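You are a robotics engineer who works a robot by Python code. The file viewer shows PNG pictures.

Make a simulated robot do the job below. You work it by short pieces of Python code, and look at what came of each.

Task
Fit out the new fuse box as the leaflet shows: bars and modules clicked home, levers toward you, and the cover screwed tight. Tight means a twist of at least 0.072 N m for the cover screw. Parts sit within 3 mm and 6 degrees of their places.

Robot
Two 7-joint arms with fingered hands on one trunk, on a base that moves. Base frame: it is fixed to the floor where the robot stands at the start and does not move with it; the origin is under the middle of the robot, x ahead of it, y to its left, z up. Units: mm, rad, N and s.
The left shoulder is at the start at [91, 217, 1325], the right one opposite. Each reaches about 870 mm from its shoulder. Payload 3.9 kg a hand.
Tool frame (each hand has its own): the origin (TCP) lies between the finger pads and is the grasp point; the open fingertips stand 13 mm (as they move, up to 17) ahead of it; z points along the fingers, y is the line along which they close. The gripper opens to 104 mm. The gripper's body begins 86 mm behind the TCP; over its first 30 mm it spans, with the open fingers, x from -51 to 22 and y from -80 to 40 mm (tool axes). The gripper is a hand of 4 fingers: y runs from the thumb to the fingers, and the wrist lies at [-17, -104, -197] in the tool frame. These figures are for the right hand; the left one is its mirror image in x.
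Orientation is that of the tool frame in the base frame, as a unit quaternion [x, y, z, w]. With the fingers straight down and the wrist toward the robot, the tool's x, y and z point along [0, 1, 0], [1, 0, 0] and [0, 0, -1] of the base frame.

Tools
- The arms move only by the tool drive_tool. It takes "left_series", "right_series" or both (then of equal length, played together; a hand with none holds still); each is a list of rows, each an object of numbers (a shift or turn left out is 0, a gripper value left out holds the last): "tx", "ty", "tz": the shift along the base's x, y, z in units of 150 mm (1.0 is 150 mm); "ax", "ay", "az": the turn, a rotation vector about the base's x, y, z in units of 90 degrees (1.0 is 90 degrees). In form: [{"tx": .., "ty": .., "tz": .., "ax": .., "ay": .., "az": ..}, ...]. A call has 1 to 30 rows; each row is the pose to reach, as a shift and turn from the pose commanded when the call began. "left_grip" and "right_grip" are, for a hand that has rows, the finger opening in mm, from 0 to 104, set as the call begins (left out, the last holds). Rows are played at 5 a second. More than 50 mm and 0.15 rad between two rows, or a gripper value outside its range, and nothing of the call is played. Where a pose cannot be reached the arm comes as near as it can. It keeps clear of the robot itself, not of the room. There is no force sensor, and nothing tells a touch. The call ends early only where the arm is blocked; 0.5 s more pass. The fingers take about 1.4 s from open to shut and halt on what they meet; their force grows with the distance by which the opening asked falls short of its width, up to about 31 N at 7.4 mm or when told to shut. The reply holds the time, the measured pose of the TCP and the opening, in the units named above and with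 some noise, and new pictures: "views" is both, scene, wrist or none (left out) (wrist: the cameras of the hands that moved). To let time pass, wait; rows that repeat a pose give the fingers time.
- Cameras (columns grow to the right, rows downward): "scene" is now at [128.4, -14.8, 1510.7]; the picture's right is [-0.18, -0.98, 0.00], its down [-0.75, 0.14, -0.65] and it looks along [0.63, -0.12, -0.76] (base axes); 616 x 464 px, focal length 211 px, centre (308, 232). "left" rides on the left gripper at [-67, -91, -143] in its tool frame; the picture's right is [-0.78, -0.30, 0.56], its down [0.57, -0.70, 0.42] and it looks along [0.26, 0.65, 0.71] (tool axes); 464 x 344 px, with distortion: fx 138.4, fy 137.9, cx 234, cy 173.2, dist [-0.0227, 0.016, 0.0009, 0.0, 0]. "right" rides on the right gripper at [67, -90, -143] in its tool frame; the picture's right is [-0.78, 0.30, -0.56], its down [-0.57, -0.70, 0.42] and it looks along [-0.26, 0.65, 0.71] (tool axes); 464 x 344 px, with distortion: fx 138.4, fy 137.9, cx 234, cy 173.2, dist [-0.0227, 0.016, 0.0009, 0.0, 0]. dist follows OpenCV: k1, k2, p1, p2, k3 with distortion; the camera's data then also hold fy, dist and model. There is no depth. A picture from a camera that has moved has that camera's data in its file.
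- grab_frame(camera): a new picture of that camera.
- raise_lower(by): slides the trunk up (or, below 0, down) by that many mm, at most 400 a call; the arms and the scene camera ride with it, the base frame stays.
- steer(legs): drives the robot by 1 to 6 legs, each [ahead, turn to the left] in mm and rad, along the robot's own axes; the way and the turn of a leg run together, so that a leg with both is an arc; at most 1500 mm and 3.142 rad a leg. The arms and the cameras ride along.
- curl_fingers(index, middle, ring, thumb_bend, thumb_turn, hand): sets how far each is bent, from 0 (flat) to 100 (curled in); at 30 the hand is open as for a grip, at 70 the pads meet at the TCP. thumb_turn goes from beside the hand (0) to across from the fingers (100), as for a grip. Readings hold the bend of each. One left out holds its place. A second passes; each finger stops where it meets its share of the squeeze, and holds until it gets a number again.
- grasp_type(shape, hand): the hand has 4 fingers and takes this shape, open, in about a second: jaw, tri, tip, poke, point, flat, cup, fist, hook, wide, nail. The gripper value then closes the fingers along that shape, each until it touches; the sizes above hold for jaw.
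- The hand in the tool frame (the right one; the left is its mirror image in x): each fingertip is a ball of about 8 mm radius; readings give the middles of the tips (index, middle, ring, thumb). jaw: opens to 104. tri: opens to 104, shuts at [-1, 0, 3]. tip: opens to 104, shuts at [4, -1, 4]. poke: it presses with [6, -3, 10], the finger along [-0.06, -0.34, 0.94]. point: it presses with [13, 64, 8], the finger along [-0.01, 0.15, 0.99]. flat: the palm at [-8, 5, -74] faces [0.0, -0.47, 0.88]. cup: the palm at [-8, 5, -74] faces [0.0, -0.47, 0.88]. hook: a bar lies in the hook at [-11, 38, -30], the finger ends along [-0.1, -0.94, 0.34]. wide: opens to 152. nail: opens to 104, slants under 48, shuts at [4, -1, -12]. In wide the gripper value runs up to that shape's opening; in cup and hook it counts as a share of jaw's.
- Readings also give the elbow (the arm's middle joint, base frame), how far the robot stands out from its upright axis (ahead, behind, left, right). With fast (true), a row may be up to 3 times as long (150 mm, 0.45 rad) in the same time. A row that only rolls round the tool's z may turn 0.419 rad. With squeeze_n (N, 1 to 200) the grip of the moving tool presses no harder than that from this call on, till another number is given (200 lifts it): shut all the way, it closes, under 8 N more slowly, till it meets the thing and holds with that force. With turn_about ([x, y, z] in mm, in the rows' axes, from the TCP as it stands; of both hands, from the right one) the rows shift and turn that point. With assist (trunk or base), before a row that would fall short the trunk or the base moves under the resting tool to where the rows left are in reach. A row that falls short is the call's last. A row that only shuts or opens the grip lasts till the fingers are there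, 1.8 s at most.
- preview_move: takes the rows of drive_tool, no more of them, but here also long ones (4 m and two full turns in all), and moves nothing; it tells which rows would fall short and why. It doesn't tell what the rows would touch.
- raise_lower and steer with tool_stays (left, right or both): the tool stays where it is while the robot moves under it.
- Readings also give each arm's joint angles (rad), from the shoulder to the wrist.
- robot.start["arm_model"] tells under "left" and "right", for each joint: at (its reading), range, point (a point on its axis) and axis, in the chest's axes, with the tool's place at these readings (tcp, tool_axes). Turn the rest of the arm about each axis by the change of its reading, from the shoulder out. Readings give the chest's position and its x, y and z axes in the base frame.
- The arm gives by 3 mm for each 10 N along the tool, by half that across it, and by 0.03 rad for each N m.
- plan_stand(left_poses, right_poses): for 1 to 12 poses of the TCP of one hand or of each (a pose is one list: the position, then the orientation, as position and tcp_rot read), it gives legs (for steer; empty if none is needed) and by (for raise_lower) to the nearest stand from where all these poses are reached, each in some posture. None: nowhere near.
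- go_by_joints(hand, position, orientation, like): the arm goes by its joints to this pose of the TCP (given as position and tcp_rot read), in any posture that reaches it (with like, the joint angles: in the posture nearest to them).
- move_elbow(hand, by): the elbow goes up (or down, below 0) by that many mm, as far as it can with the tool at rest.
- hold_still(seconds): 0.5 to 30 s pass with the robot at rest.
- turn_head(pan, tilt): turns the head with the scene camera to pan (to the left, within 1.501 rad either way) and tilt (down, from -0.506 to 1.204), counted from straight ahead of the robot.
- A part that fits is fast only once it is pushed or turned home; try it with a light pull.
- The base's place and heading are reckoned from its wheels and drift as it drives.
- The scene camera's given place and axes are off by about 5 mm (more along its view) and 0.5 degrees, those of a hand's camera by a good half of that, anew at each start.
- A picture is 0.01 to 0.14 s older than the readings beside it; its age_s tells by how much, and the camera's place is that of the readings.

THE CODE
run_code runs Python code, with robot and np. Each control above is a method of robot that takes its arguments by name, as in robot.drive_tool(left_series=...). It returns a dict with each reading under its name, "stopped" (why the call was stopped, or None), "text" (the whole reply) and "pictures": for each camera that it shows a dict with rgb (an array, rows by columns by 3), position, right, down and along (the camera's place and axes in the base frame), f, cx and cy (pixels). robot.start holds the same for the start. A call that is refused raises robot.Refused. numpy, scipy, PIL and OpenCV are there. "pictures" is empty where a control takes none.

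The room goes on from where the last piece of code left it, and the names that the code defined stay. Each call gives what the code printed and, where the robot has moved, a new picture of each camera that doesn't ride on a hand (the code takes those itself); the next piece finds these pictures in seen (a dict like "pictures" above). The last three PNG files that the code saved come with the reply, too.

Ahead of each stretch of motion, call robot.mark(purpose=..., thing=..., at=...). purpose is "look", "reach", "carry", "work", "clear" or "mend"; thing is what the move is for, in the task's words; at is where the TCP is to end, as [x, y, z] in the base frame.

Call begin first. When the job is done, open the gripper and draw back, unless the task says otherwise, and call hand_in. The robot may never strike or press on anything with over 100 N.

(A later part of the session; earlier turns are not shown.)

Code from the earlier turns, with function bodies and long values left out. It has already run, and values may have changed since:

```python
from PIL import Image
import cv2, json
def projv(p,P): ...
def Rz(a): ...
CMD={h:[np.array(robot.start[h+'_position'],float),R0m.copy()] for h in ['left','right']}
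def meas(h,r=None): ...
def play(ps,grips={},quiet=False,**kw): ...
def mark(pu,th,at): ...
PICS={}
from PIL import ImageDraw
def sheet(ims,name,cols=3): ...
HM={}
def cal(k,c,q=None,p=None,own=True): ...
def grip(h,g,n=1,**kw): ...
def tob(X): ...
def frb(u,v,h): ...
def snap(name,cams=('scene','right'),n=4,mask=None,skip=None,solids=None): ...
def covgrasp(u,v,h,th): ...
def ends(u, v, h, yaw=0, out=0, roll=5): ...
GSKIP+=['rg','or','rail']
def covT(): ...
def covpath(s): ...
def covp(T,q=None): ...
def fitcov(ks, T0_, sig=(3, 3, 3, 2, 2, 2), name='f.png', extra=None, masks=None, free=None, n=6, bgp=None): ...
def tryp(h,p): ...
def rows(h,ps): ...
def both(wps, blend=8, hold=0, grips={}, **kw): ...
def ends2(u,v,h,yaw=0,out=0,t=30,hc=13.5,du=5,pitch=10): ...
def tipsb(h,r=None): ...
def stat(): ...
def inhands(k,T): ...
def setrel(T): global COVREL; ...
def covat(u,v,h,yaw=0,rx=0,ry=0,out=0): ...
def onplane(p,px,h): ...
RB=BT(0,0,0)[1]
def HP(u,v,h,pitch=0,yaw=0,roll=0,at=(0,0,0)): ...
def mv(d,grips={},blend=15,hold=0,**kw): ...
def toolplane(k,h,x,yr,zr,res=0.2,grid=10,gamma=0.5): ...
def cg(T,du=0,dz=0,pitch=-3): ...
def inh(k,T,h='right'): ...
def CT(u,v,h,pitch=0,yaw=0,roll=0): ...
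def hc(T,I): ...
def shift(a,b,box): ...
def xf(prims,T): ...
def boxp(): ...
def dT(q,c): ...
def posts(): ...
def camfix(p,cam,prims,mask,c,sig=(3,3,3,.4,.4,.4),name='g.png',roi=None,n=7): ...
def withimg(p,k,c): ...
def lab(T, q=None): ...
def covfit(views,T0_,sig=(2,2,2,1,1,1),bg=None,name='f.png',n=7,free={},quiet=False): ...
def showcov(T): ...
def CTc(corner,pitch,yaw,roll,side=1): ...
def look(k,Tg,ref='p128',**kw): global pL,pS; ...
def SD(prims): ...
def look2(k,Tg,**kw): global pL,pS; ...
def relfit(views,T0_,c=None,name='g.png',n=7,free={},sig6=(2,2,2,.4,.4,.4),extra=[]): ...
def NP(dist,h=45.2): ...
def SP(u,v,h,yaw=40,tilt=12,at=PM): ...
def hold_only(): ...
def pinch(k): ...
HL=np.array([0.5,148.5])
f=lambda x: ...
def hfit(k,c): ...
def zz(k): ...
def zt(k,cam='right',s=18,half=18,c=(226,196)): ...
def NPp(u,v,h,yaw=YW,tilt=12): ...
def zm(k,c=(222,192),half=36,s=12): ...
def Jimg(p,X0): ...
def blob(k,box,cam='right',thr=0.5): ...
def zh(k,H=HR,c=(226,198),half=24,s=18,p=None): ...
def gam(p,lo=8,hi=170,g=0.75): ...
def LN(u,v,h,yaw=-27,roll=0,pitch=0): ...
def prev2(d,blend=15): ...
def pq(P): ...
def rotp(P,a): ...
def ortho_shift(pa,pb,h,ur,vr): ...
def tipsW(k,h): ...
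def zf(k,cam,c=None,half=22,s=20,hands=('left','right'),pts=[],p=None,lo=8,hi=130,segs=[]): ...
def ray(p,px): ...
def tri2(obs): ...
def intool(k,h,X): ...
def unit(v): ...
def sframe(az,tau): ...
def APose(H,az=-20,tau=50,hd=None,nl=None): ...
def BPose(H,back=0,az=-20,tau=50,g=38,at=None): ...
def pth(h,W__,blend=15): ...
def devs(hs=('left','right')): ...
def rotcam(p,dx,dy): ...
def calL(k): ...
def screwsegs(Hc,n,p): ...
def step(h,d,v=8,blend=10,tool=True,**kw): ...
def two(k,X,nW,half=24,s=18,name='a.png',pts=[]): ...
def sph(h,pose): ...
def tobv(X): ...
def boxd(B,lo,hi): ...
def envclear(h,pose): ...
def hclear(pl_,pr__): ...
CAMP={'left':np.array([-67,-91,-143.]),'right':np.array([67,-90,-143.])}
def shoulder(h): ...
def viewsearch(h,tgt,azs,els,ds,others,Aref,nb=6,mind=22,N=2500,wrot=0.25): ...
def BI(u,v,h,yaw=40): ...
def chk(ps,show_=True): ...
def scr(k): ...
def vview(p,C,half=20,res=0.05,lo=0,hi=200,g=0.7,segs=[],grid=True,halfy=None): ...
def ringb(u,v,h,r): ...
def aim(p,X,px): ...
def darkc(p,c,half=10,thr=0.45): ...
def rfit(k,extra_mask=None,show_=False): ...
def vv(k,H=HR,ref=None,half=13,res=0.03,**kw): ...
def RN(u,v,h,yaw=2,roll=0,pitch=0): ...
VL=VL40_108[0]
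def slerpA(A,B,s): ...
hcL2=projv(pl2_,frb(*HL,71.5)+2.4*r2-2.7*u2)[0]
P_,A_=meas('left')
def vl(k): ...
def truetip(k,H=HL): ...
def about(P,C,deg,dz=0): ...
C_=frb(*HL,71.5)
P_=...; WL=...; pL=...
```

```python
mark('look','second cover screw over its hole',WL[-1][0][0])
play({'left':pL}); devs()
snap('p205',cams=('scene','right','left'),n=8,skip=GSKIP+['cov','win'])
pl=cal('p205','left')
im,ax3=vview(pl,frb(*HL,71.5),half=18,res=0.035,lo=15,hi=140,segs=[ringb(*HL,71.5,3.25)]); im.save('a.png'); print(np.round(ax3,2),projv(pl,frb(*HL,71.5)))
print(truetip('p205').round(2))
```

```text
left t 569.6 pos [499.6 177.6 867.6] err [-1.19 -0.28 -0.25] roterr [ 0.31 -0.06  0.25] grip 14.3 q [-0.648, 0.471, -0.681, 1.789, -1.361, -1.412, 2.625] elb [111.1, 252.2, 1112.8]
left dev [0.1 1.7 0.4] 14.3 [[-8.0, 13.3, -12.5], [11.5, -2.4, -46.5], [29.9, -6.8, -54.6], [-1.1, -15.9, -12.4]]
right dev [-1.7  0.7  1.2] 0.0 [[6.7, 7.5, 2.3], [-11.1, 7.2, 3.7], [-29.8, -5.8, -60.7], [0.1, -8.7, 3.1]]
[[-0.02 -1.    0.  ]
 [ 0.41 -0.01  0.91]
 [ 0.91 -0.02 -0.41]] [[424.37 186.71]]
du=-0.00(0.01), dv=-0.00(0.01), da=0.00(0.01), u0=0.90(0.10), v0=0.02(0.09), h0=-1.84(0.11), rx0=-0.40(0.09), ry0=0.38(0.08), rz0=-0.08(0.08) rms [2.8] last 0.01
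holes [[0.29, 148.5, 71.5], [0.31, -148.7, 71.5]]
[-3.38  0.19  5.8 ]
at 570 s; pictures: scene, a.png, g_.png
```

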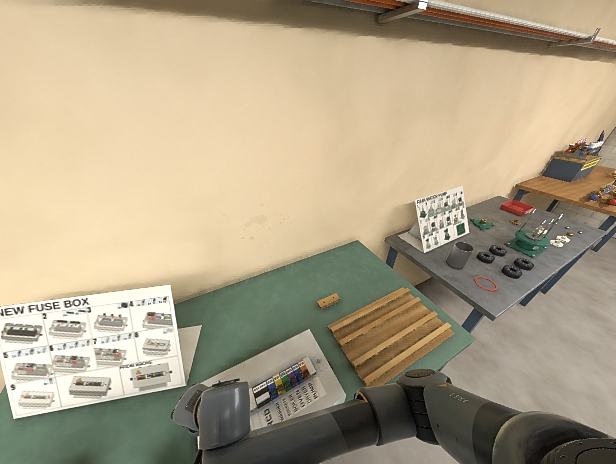

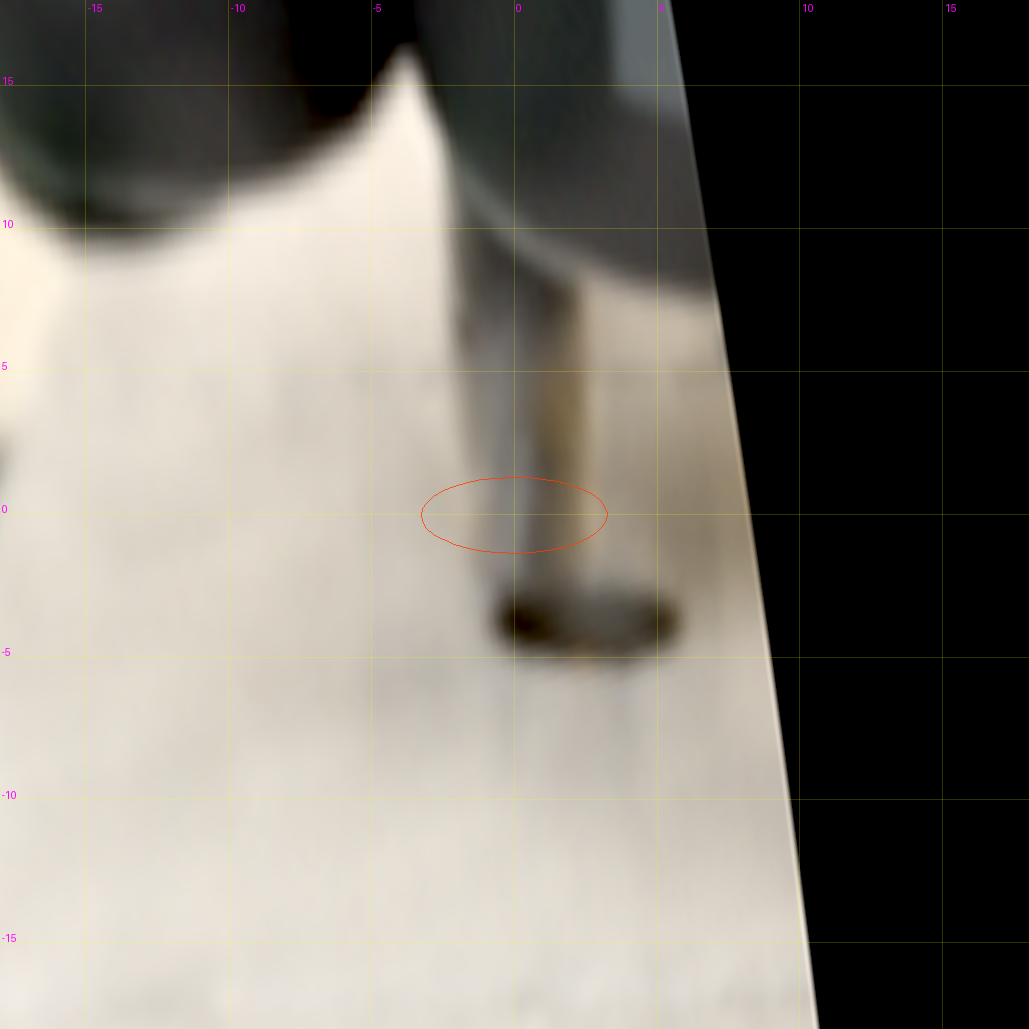

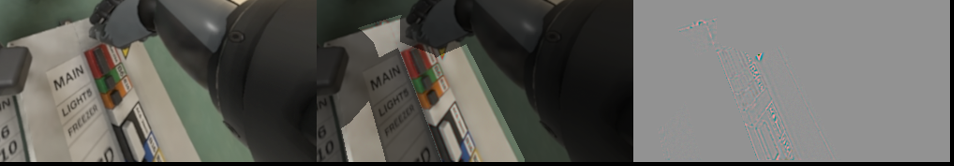

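```python
def rdiff(k0,k1,polys):
    p0=cal(k0,'right'); A=cv2.GaussianBlur(p0['rgb'].astype(np.float32).mean(2),(0,0),0.8); B=cv2.GaussianBlur(PICS[k1]['right']['rgb'].astype(np.float32).mean(2),(0,0),0.8)
    out=[]
    for X,hw in polys:
        c=np.round(projv(p0,X)[0]).astype(int); a=A[c[1]-hw:c[1]+hw,c[0]-hw:c[0]+hw]; b=B[c[1]-hw:c[1]+hw,c[0]-hw:c[0]+hw]
        w=np.eye(2,3,dtype=np.float32); cc,w=cv2.findTransformECC(a,b,w,cv2.MOTION_TRANSLATION,(3,200,1e-6),None,1); out.append((Jimg(p0,X).T,w[:,2].copy()))
    J=np.concatenate([o[0] for o in out]); s=np.concatenate([o[1] for o in out])
    return -np.linalg.lstsq(J,s,rcond=None)[0],np.round([o[1] for o in out],2).tolist()
pts=[(frb(-50,110,71.5),12),(frb(-50,60,71.5),14),(frb(-5,85,85),10),(frb(0,0,85),14),(frb(-50,0,71.5),14)]
for a,b in (('p202','p203'),('p203','p204'),('p204','p205')): d_,s_=rdiff(a,b,pts); print(a,b,d_.round(2),s_)
```

```text
Traceback (most recent call last):
  File "code330", line 11, in <module>
    for a,b in (('p202','p203'),('p203','p204'),('p204','p205')): d_,s_=rdiff(a,b,pts); print(a,b,d_.round(2),s_)
                                                                        ~~~~~^^^^^^^^^
  File "code330", line 7, in rdiff
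    w=np.eye(2,3,dtype=np.float32); cc,w=cv2.findTransformECC(a,b,w,cv2.MOTION_TRANSLATION,(3,200,1e-6),None,1); out.append((Jimg(p0,X).T,w[:,2].copy()))
                                         ~~~~~~~~~~~~~~~~~~~~^^^^^^^^^^^^^^^^^^^^^^^^^^^^^^^^^^^^^^^^^^^^^^^^^^
cv2.error: OpenCV(4.12.0) /io/opencv/modules/video/src/ecc.cpp:374: error: (-215:Assertion failed) !src.empty() in function 'findTransformECC'
at 570 s; pictures: none, as the robot has not moved
```

```python
p0=cal('p204','right')
pts=[(frb(-55,110,71.5),13),(frb(-55,80,71.5),13),(frb(-5,85,85),11),(frb(-5,45,85),13),(frb(-35,60,71.5),13)]
print([projv(p0,X)[0].round(0).tolist() for X,_ in pts])
for a,b in (('p202','p203'),('p203','p204'),('p204','p205')): d_,s_=rdiff(a,b,pts); print(a,b,d_.round(2),s_)
```

```text
[[197.0, 252.0], [207.0, 281.0], [245.0, 250.0], [259.0, 284.0], [229.0, 287.0]]
p202 p203 [ 0.51  0.61 -0.25] [[-0.14000000059604645, 0.8299999833106995], [-0.14000000059604645, 0.8899999856948853], [0.07999999821186066, 0.7300000190734863], [0.10000000149011612, 0.9700000286102295], [-0.029999999329447746, 0.9399999976158142]]
p203 p204 [-1.29 -1.4  -2.52] [[1.5299999713897705, -1.9800000190734863], [1.6399999856948853, -1.8300000429153442], [1.190000057220459, -2.009999990463257], [1.559999942779541, -1.5199999809265137], [1.75, -1.7100000381469727]]
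p204 p205 [-0.74  0.78 -0.24] [[0.9300000071525574, 0.27000001072883606], [0.9300000071525574, 0.3199999928474426], [0.7799999713897705, 0.3100000023841858], [0.7099999785423279, 0.44999998807907104], [1.0299999713897705, 0.23999999463558197]]
at 570 s; pictures: none, as the robot has not moved
```

```python
pl3=cal('p205','left'); r3,u3,d3=[RB@np.array(a) for a in ax3]
hcL3=projv(pl3,frb(*HL,71.5)+2.55*r3-3.75*u3)[0]
mark('carry','second cover screw',BI(*HL,64)[0])
step('right',[2.3,-1.6,-1.8],v=2.0,blend=0,tool=False)
snap('p206',cams=('scene','right','left'),n=8,skip=GSKIP+['cov','win'])
def vl(k):
    q_=dict(pl3); q_['rgb']=PICS[k]['left']['rgb']
    p_=aim(q_,frb(*HL,71.5),hcL3); im,_=vview(p_,frb(*HL,71.5),half=11,halfy=18,res=0.025,lo=15,hi=130,g=0.9,segs=[ringb(*HL,71.5,3.25)]); ImageDraw.Draw(im).text((40,20),k,fill=(255,255,0)); return im.crop((0,0,800,960))
d_,s_=rdiff('p205','p206',pts); print(d_.round(2),(np.array([-2.5,1.8,3.3])+d_).round(2))
sheet([vl('p205'),vl('p206')],'a.png')
```

```text
right dev [0.1 0.6 1.4] 0.0 [[6.4, 8.0, 4.2], [-11.1, 7.2, 3.7], [-29.8, -5.8, -60.7], [0.1, -8.7, 3.1]]
[ 3.1  -2.18 -1.8 ] [ 0.6  -0.38  1.5 ]
at 570 s; pictures: scene, a.png
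```

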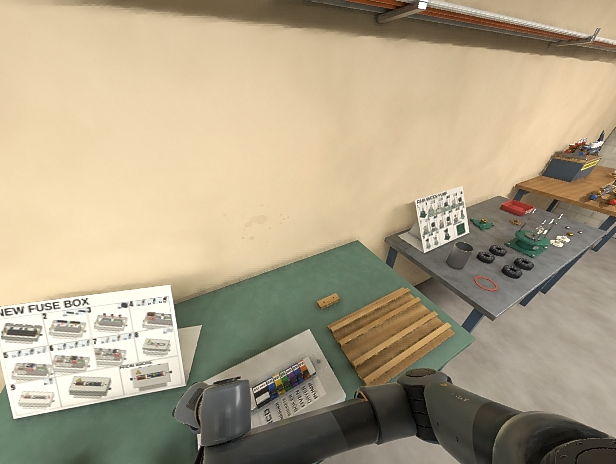

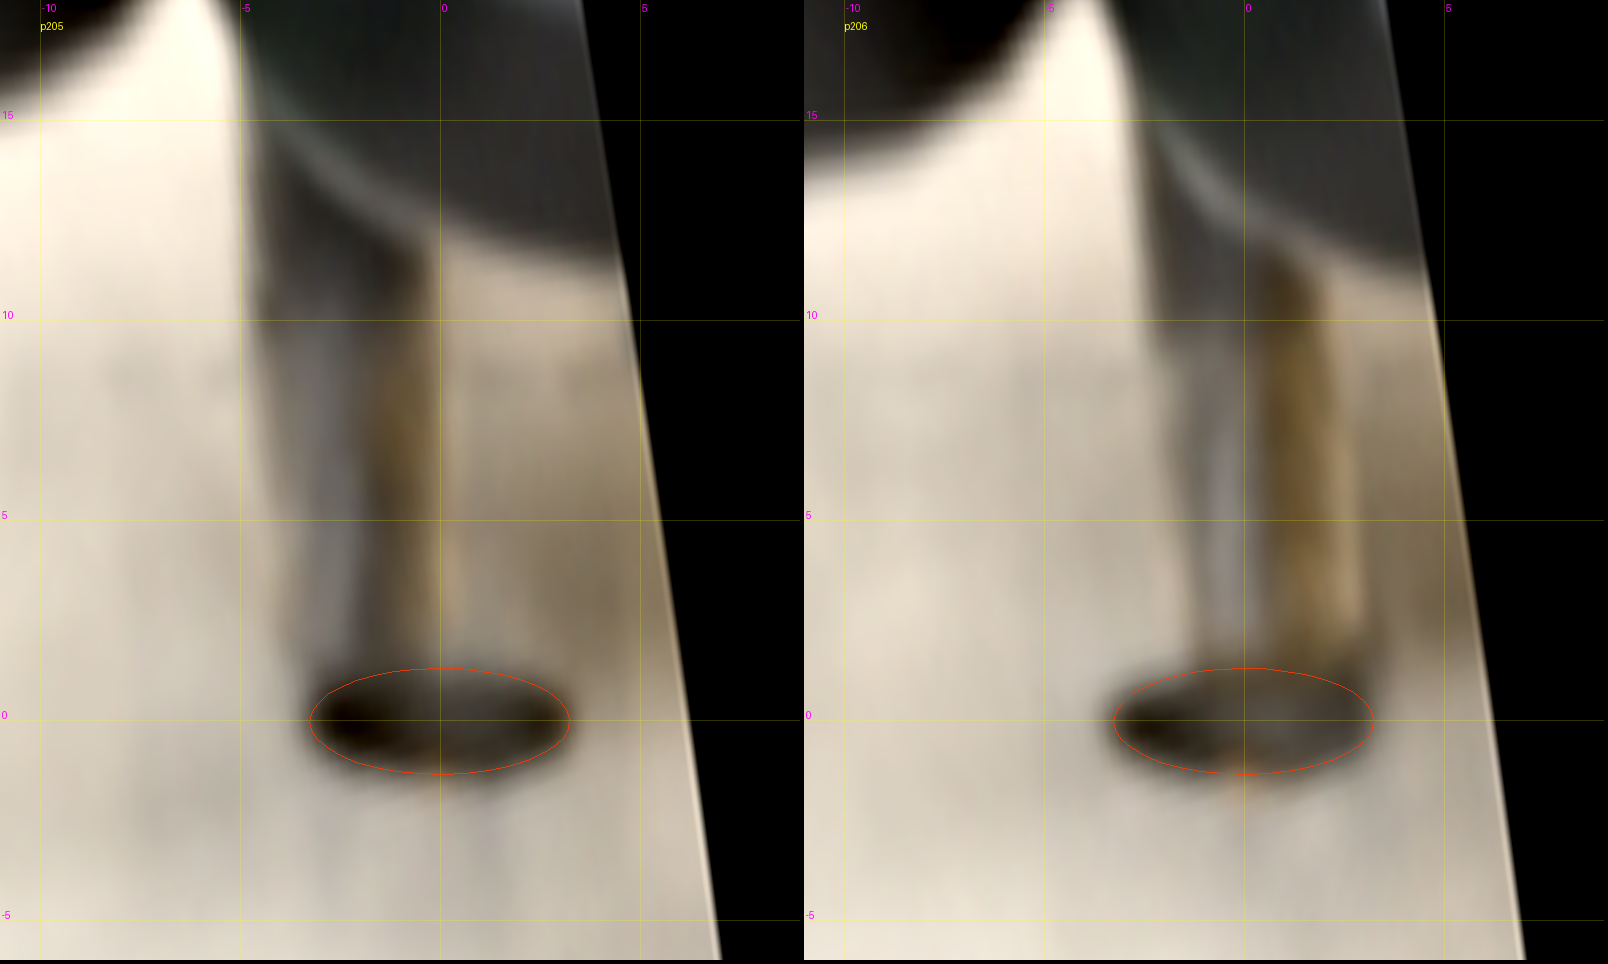

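```python
step('right',[-0.5,0.4,-1.2],v=1.3,blend=0,tool=False)
snap('p207',cams=('scene','right','left'),n=8,skip=GSKIP+['cov','win'])
d_,s_=rdiff('p206','p207',pts); pp=np.array([0.6,-0.6,1.5])+d_; print(d_.round(2),pp.round(2))
sheet([vl('p206'),vl('p207')],'a.png')
```

```text
right dev [-0.8  1.   1.7] 0.0 [[6.4, 8.0, 4.2], [-11.1, 7.2, 3.7], [-29.8, -5.8, -60.7], [0.1, -8.7, 3.1]]
[-1.11  0.57 -1.34] [-0.51 -0.03  0.16]
at 571 s; pictures: scene, a.png
```

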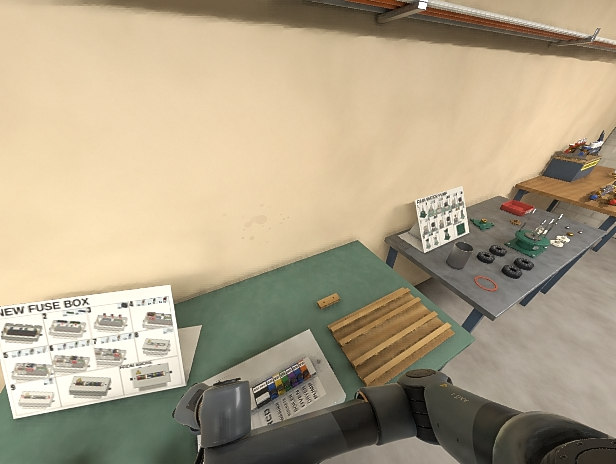

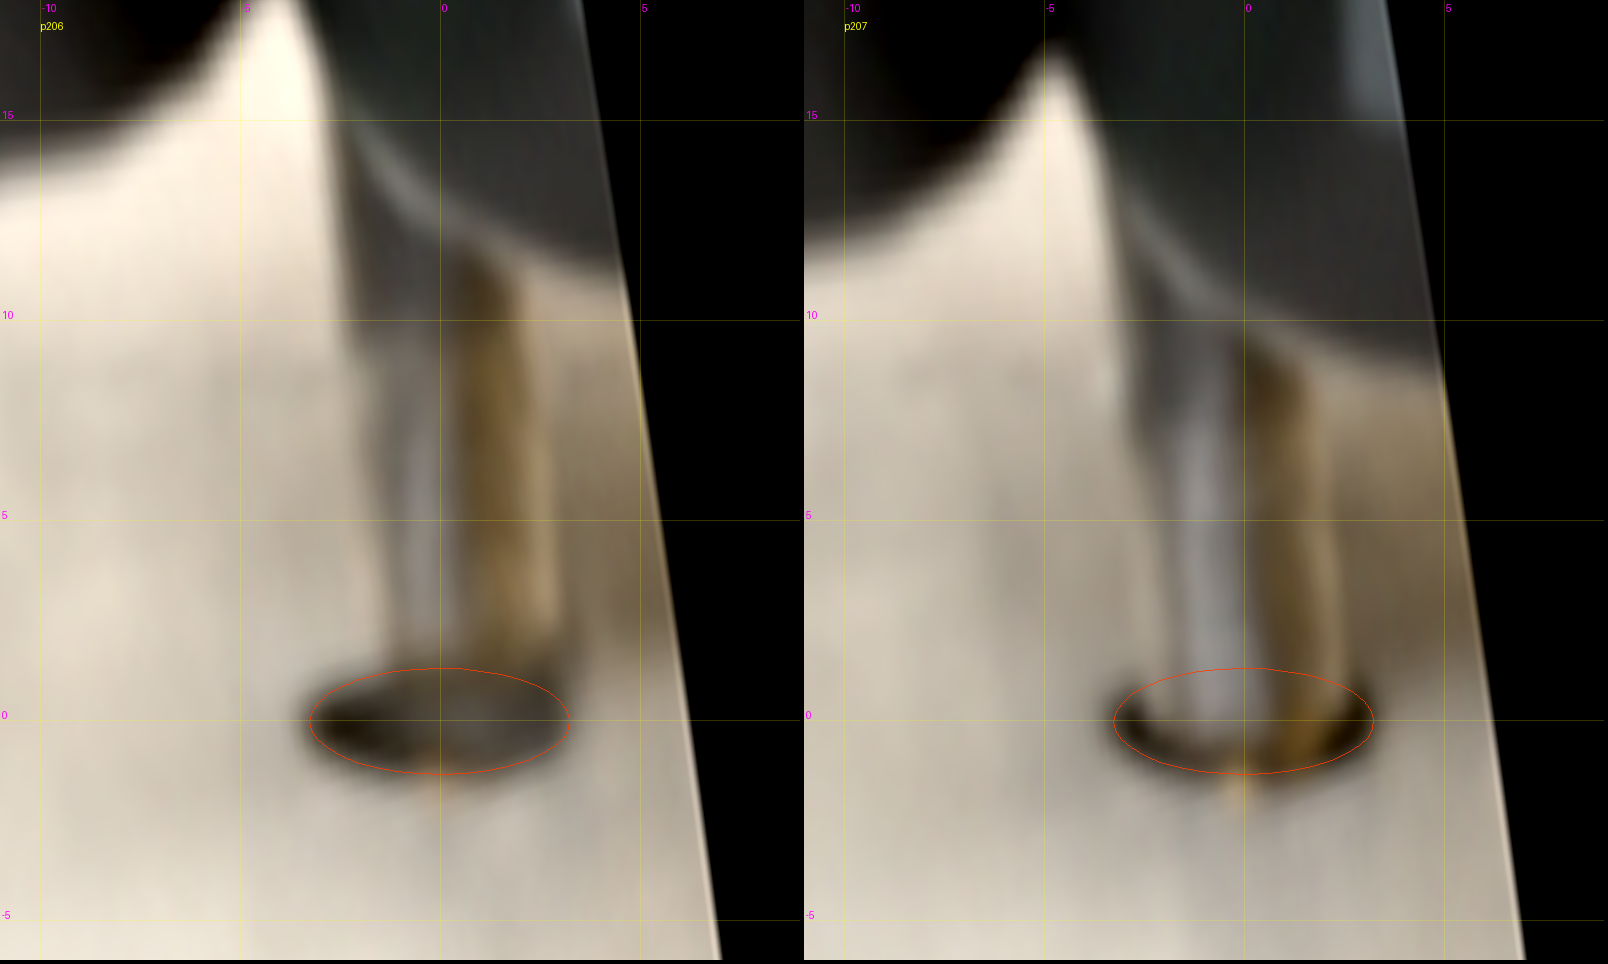

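```python
step('right',[0.25,0,-2.5],v=1.3,blend=0,tool=False)
snap('p208',cams=('scene','right','left'),n=8,skip=GSKIP+['cov','win'])
d_,s_=rdiff('p207','p208',pts); pp=pp+d_; print(d_.round(2),pp.round(2))
sheet([vl('p207'),vl('p208')],'a.png')
```

```text
right dev [-0.5  0.3  1.1] 0.0 [[7.4, 7.2, 4.5], [-11.9, 5.4, 3.9], [-29.8, -5.8, -60.7], [0.1, -8.7, 3.1]]
[-0.16  0.22 -1.98] [-0.67  0.19 -1.82]
at 572 s; pictures: scene, a.png
```

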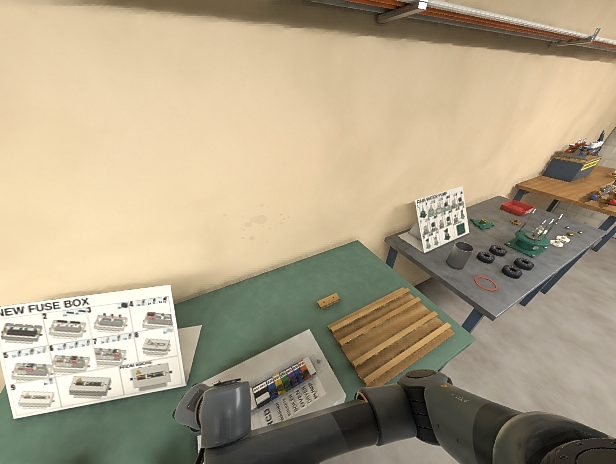

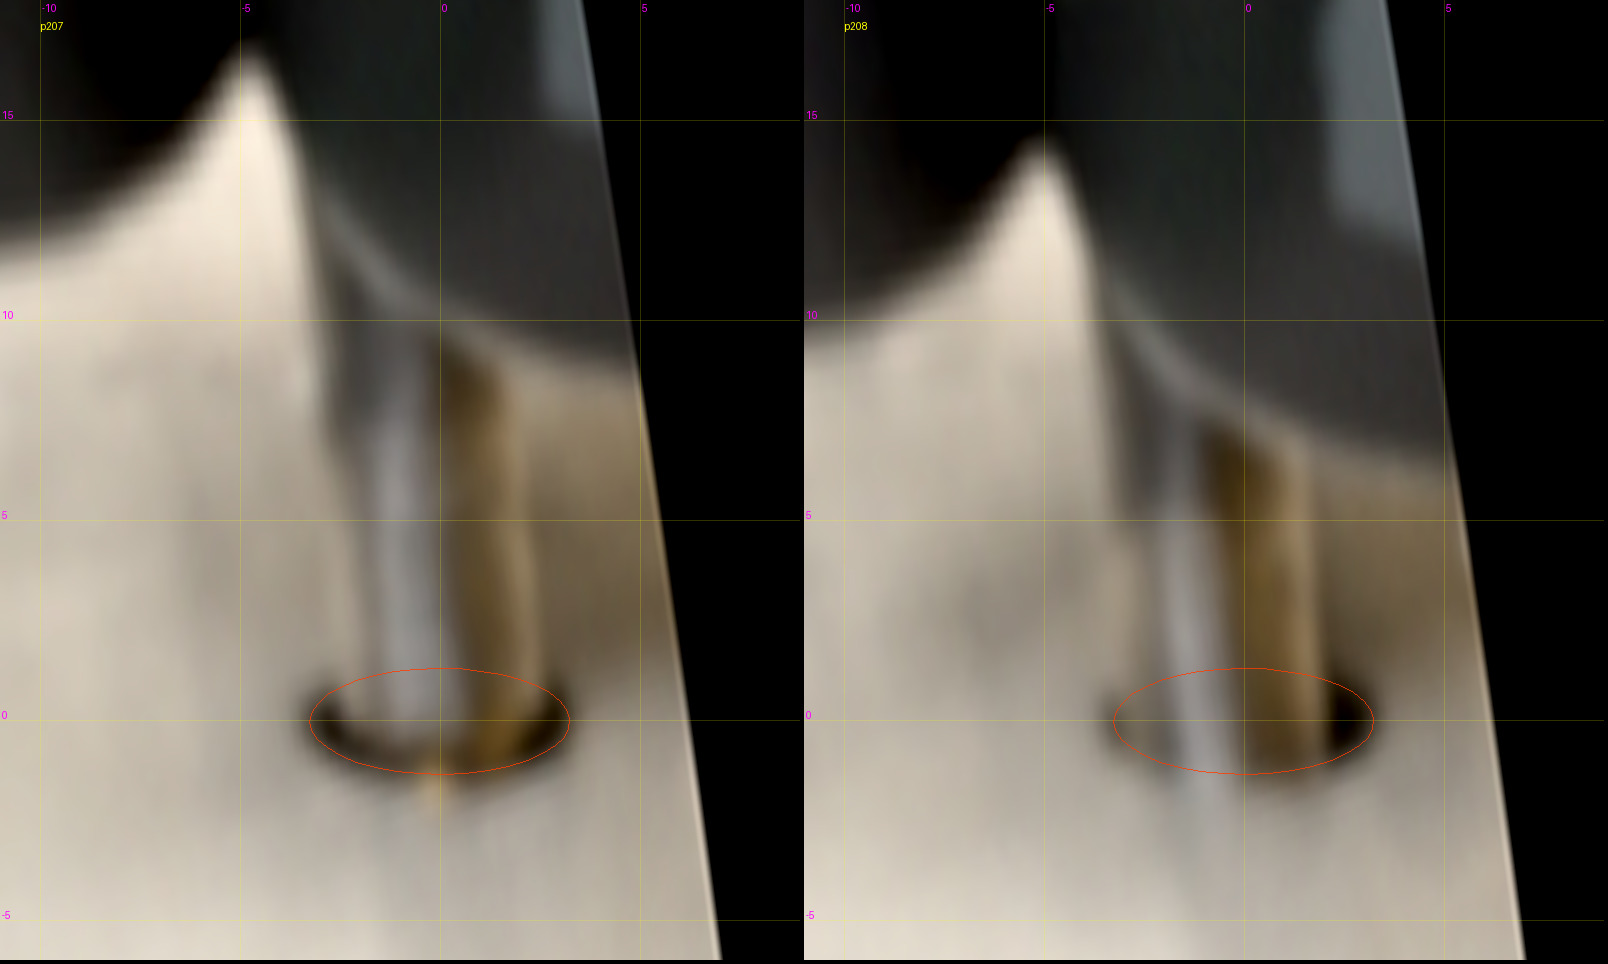

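```python
step('right',[0.5,-0.8,-5.0],v=1.7,blend=0,tool=False)
snap('p209',cams=('scene','right','left'),n=8,skip=GSKIP+['cov','win'])
sheet([vl('p208'),vl('p209')],'a.png')
```

```text
right dev [-0.3  1.3  1. ] 0.0 [[7.4, 7.2, 4.5], [-11.9, 5.4, 3.9], [-29.8, -5.8, -60.7], [0.1, -8.7, 3.1]]
at 573 s; pictures: scene, a.png
```

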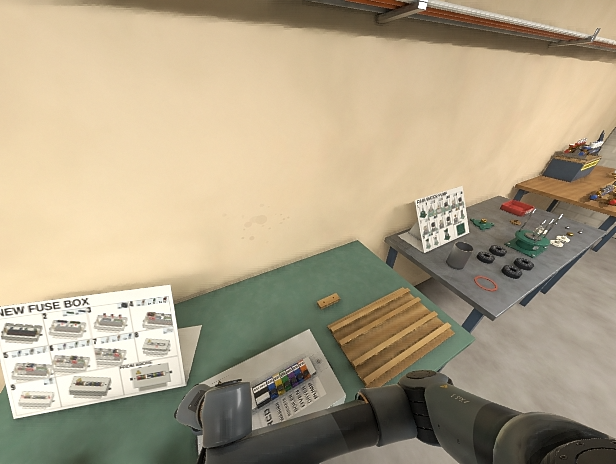

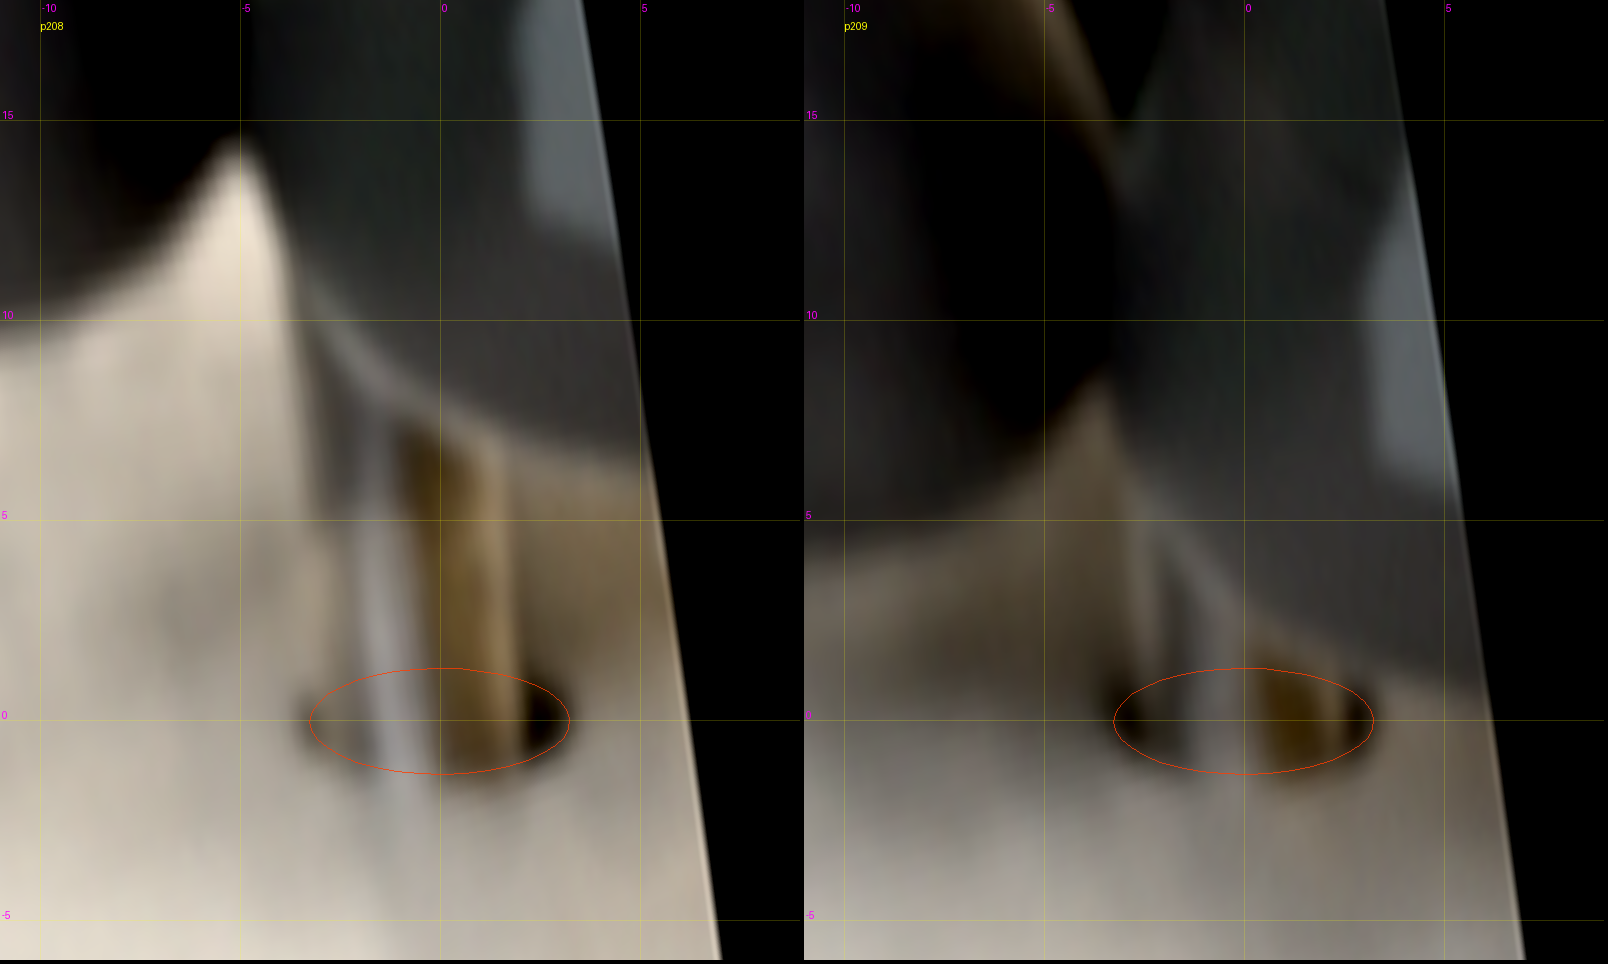

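```python
mark('clear','second cover screw',BI(*HL,95)[0])
grip('right',11,2)
step('right',[0,0,32],v=9,blend=10,tool=False)
snap('p210',cams=('scene','right','left'),n=8,skip=GSKIP+['cov','win'])
a=vl('p210'); b=Image.fromarray(gam(PICS['p210']['left'])['rgb']).resize((1044,774),Image.BICUBIC)
W=Image.new('RGB',(a.width+b.width,960)); W.paste(a,(0,0)); W.paste(b,(a.width,0)); W.save('a.png')
```

```text
right t 574.7 pos [530.2  40.3 927.6] err [-0.62 -1.4  -1.49] roterr [-0.09 -0.21  0.15] grip 10.3 q [0.504, 0.305, -1.367, 1.93, 0.134, -1.166, 0.703] elb [358.7, -377.7, 1091.5]
right dev [-0.1  0.2  0.9] 10.3 [[8.0, 13.4, 4.0], [-10.4, 12.6, 4.0], [-29.7, -6.9, -54.1], [0.4, -13.8, 2.6]]
at 576 s; pictures: scene, a.png
```

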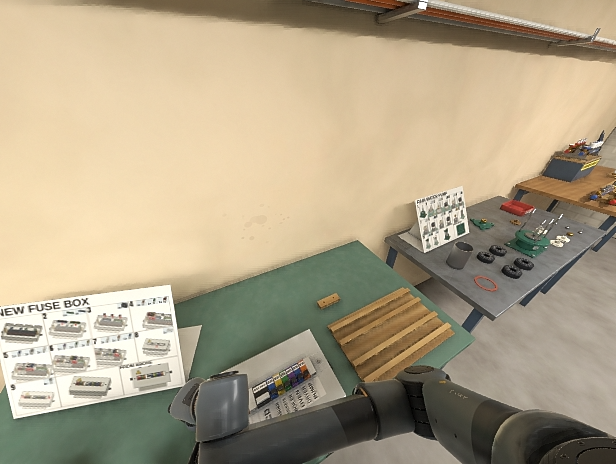

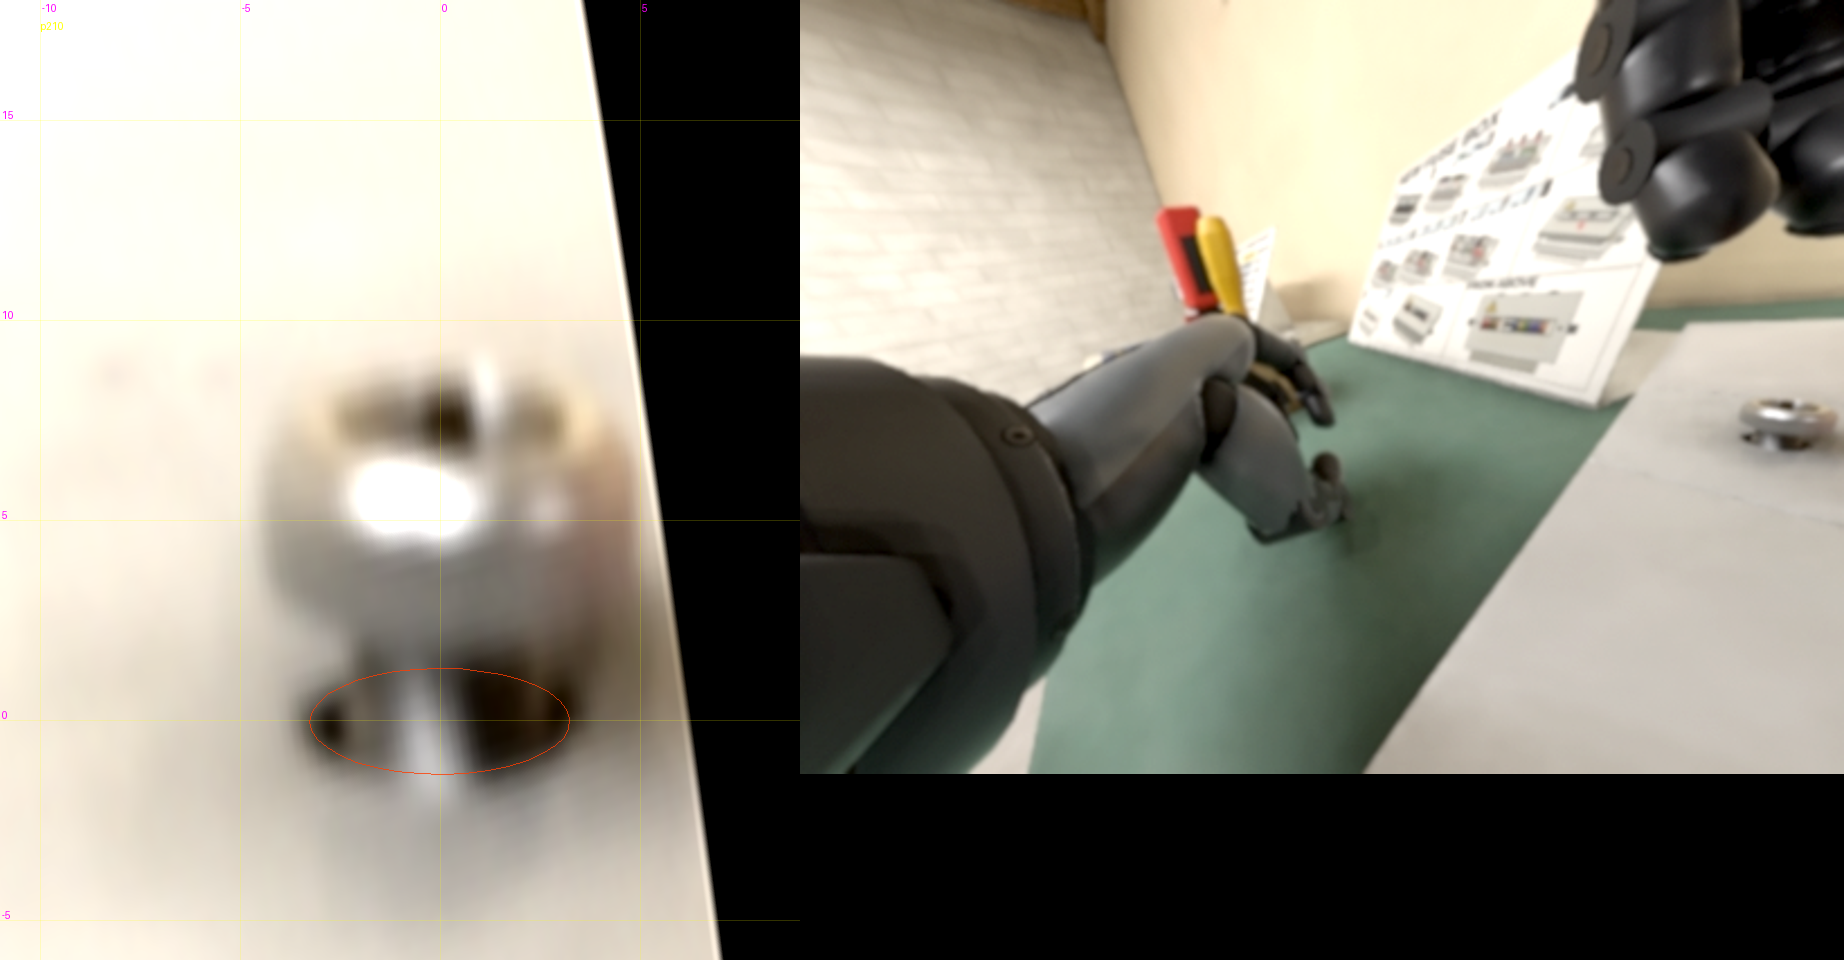

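```python
C_=frb(10,540,150)
out=[]
for k in PICS:
    for c in ('scene','left','right'):
        if c in PICS[k] and isinstance(PICS[k][c],dict) and 'rgb' in PICS[k][c]:
            try: p=cal(k,c)
            except Exception as e: continue
            w=C_-p['position']; z=w@p['along']
            if z<30: continue
            uv=projv(p,C_)[0]; H_,W_=p['rgb'].shape[:2]
            if 10<uv[0]<W_-10 and 10<uv[1]<H_-10:
                if c!='scene' and HM[c][int(uv[1]),int(uv[0])]: continue
                out.append((round(p['f']/z,2),k,c,uv.round(0).tolist(),tob(p['position']).round(0).tolist()))
out.sort(key=lambda t:-t[0]); 
for o in out[:40]: print(o)
```

```text
(np.float64(0.63), 'p4', 'left', [329.0, 205.0], [-42.0, 587.0, 415.0])
(np.float64(0.63), 'p6', 'left', [330.0, 205.0], [-41.0, 587.0, 415.0])
(np.float64(0.63), 'p8', 'scene', [26.0, 404.0], [-217.0, 131.0, 564.0])
(np.float64(0.63), 'p202', 'left', [61.0, 150.0], [-88.0, 201.0, 133.0])
(np.float64(0.62), 'p6', 'scene', [27.0, 405.0], [-217.0, 131.0, 567.0])
(np.float64(0.62), 'p7', 'scene', [27.0, 405.0], [-217.0, 131.0, 567.0])
(np.float64(0.54), 'p108', 'scene', [22.0, 415.0], [-224.0, 45.0, 648.0])
(np.float64(0.54), 'p109', 'scene', [22.0, 415.0], [-224.0, 46.0, 648.0])
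(np.float64(0.54), 'p110', 'scene', [22.0, 415.0], [-224.0, 45.0, 648.0])
(np.float64(0.54), 'p111', 'scene', [22.0, 416.0], [-223.0, 45.0, 648.0])
(np.float64(0.54), 'p112', 'scene', [20.0, 415.0], [-223.0, 45.0, 645.0])
(np.float64(0.53), 'p9', 'scene', [71.0, 425.0], [-216.0, 131.0, 677.0])
(np.float64(0.53), 'p10', 'scene', [71.0, 425.0], [-217.0, 130.0, 676.0])
(np.float64(0.53), 'p11', 'scene', [71.0, 425.0], [-218.0, 131.0, 676.0])
(np.float64(0.53), 'p14', 'scene', [71.0, 425.0], [-218.0, 130.0, 676.0])
(np.float64(0.53), 'p15', 'scene', [71.0, 425.0], [-217.0, 130.0, 676.0])
(np.float64(0.53), 'p16', 'scene', [72.0, 424.0], [-219.0, 130.0, 676.0])
(np.float64(0.53), 'p17', 'scene', [71.0, 425.0], [-217.0, 131.0, 676.0])
(np.float64(0.53), 'p19', 'scene', [71.0, 425.0], [-217.0, 130.0, 676.0])
(np.float64(0.53), 'p20', 'scene', [71.0, 425.0], [-217.0, 131.0, 675.0])
(np.float64(0.53), 'p21', 'scene', [71.0, 425.0], [-217.0, 131.0, 675.0])
(np.float64(0.53), 'p22', 'scene', [71.0, 425.0], [-217.0, 131.0, 675.0])
(np.float64(0.53), 'p23', 'scene', [71.0, 425.0], [-217.0, 131.0, 675.0])
(np.float64(0.53), 'p25', 'scene', [72.0, 425.0], [-217.0, 130.0, 678.0])
(np.float64(0.53), 'p26', 'scene', [72.0, 425.0], [-217.0, 131.0, 678.0])
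(np.float64(0.53), 'p28', 'scene', [72.0, 425.0], [-216.0, 130.0, 678.0])
(np.float64(0.53), 'p29', 'scene', [72.0, 425.0], [-218.0, 131.0, 678.0])
(np.float64(0.53), 'p30', 'scene', [72.0, 425.0], [-217.0, 130.0, 678.0])
(np.float64(0.53), 'p31', 'scene', [72.0, 425.0], [-217.0, 131.0, 678.0])
(np.float64(0.53), 'p32', 'scene', [72.0, 425.0], [-216.0, 130.0, 678.0])
(np.float64(0.53), 'p34', 'scene', [72.0, 425.0], [-216.0, 130.0, 678.0])
(np.float64(0.53), 'p35', 'scene', [71.0, 425.0], [-217.0, 130.0, 677.0])
(np.float64(0.53), 'p36', 'scene', [71.0, 425.0], [-216.0, 130.0, 677.0])
(np.float64(0.53), 'p37', 'scene', [71.0, 425.0], [-217.0, 131.0, 674.0])
(np.float64(0.53), 'p38', 'scene', [71.0, 425.0], [-217.0, 131.0, 675.0])
(np.float64(0.53), 'p39', 'scene', [72.0, 424.0], [-219.0, 131.0, 676.0])
(np.float64(0.53), 'p40', 'scene', [71.0, 425.0], [-217.0, 131.0, 676.0])
(np.float64(0.53), 'p41', 'scene', [71.0, 425.0], [-217.0, 130.0, 676.0])
(np.float64(0.53), 'p42', 'scene', [71.0, 425.0], [-217.0, 130.0, 676.0])
(np.float64(0.53), 'p43', 'scene', [71.0, 425.0], [-217.0, 131.0, 677.0])
at 576 s; pictures: none, as the robot has not moved
```

```python
print([ (o[0],o[1],o[2],o[3],o[4]) for o in out if o[2]!='scene'][:30])
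ims=[]
for k,c in (('p6','left'),('p6','scene'),('p202','left'),('p205','left'),('p45','scene'),('p46','right')):
    im,_=vview(cal(k,c),frb(10,525,130),half=105,halfy=135,res=0.33,lo=0,hi=230,g=0.75,grid=False); ImageDraw.Draw(im).text((5,5),k+c,fill=(255,255,0)); ims.append(im)
sheet(ims,'a.png')
```

```text
[(np.float64(0.63), 'p4', 'left', [329.0, 205.0], [-42.0, 587.0, 415.0]), (np.float64(0.63), 'p6', 'left', [330.0, 205.0], [-41.0, 587.0, 415.0]), (np.float64(0.63), 'p202', 'left', [61.0, 150.0], [-88.0, 201.0, 133.0]), (np.float64(0.53), 'p125', 'left', [111.0, 316.0], [-39.0, 139.0, 323.0]), (np.float64(0.53), 'p126', 'left', [111.0, 316.0], [-38.0, 140.0, 324.0]), (np.float64(0.53), 'p127', 'left', [111.0, 317.0], [-37.0, 139.0, 323.0]), (np.float64(0.53), 'p128', 'left', [111.0, 316.0], [-38.0, 140.0, 324.0]), (np.float64(0.53), 'p129', 'left', [111.0, 316.0], [-38.0, 139.0, 323.0]), (np.float64(0.53), 'p130', 'left', [111.0, 316.0], [-38.0, 139.0, 324.0]), (np.float64(0.53), 'p131', 'left', [111.0, 316.0], [-38.0, 139.0, 324.0]), (np.float64(0.53), 'p132', 'left', [111.0, 316.0], [-39.0, 139.0, 324.0]), (np.float64(0.53), 'p133', 'left', [111.0, 316.0], [-38.0, 139.0, 324.0]), (np.float64(0.53), 'p134', 'left', [111.0, 316.0], [-39.0, 139.0, 324.0]), (np.float64(0.53), 'p135', 'left', [112.0, 316.0], [-38.0, 140.0, 324.0]), (np.float64(0.53), 'p136', 'left', [111.0, 317.0], [-37.0, 139.0, 324.0]), (np.float64(0.53), 'p146', 'left', [112.0, 316.0], [-37.0, 140.0, 324.0]), (np.float64(0.53), 'p166', 'left', [112.0, 316.0], [-38.0, 140.0, 324.0]), (np.float64(0.46), 'p2', 'left', [333.0, 220.0], [-40.0, 586.0, 533.0]), (np.float64(0.39), 'p205', 'left', [175.0, 123.0], [-101.0, 151.0, 117.0]), (np.float64(0.39), 'p206', 'left', [175.0, 123.0], [-101.0, 151.0,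 117.0]), (np.float64(0.39), 'p207', 'left', [175.0, 123.0], [-101.0, 151.0, 117.0]), (np.float64(0.39), 'p208', 'left', [175.0, 123.0], [-101.0, 151.0, 117.0]), (np.float64(0.39), 'p209', 'left', [175.0, 123.0], [-101.0, 151.0, 117.0]), (np.float64(0.39), 'p210', 'left', [175.0, 123.0], [-101.0, 151.0, 117.0]), (np.float64(0.35), 'p1', 'left', [279.0, 200.0], [-163.0, 557.0, 534.0]), (np.float64(0.33), 'p35', 'right', [324.0, 71.0], [127.0, -37.0, 160.0]), (np.float64(0.33), 'p36', 'right', [324.0, 71.0], [129.0, -38.0, 160.0])]
at 576 s; pictures: a.png
```

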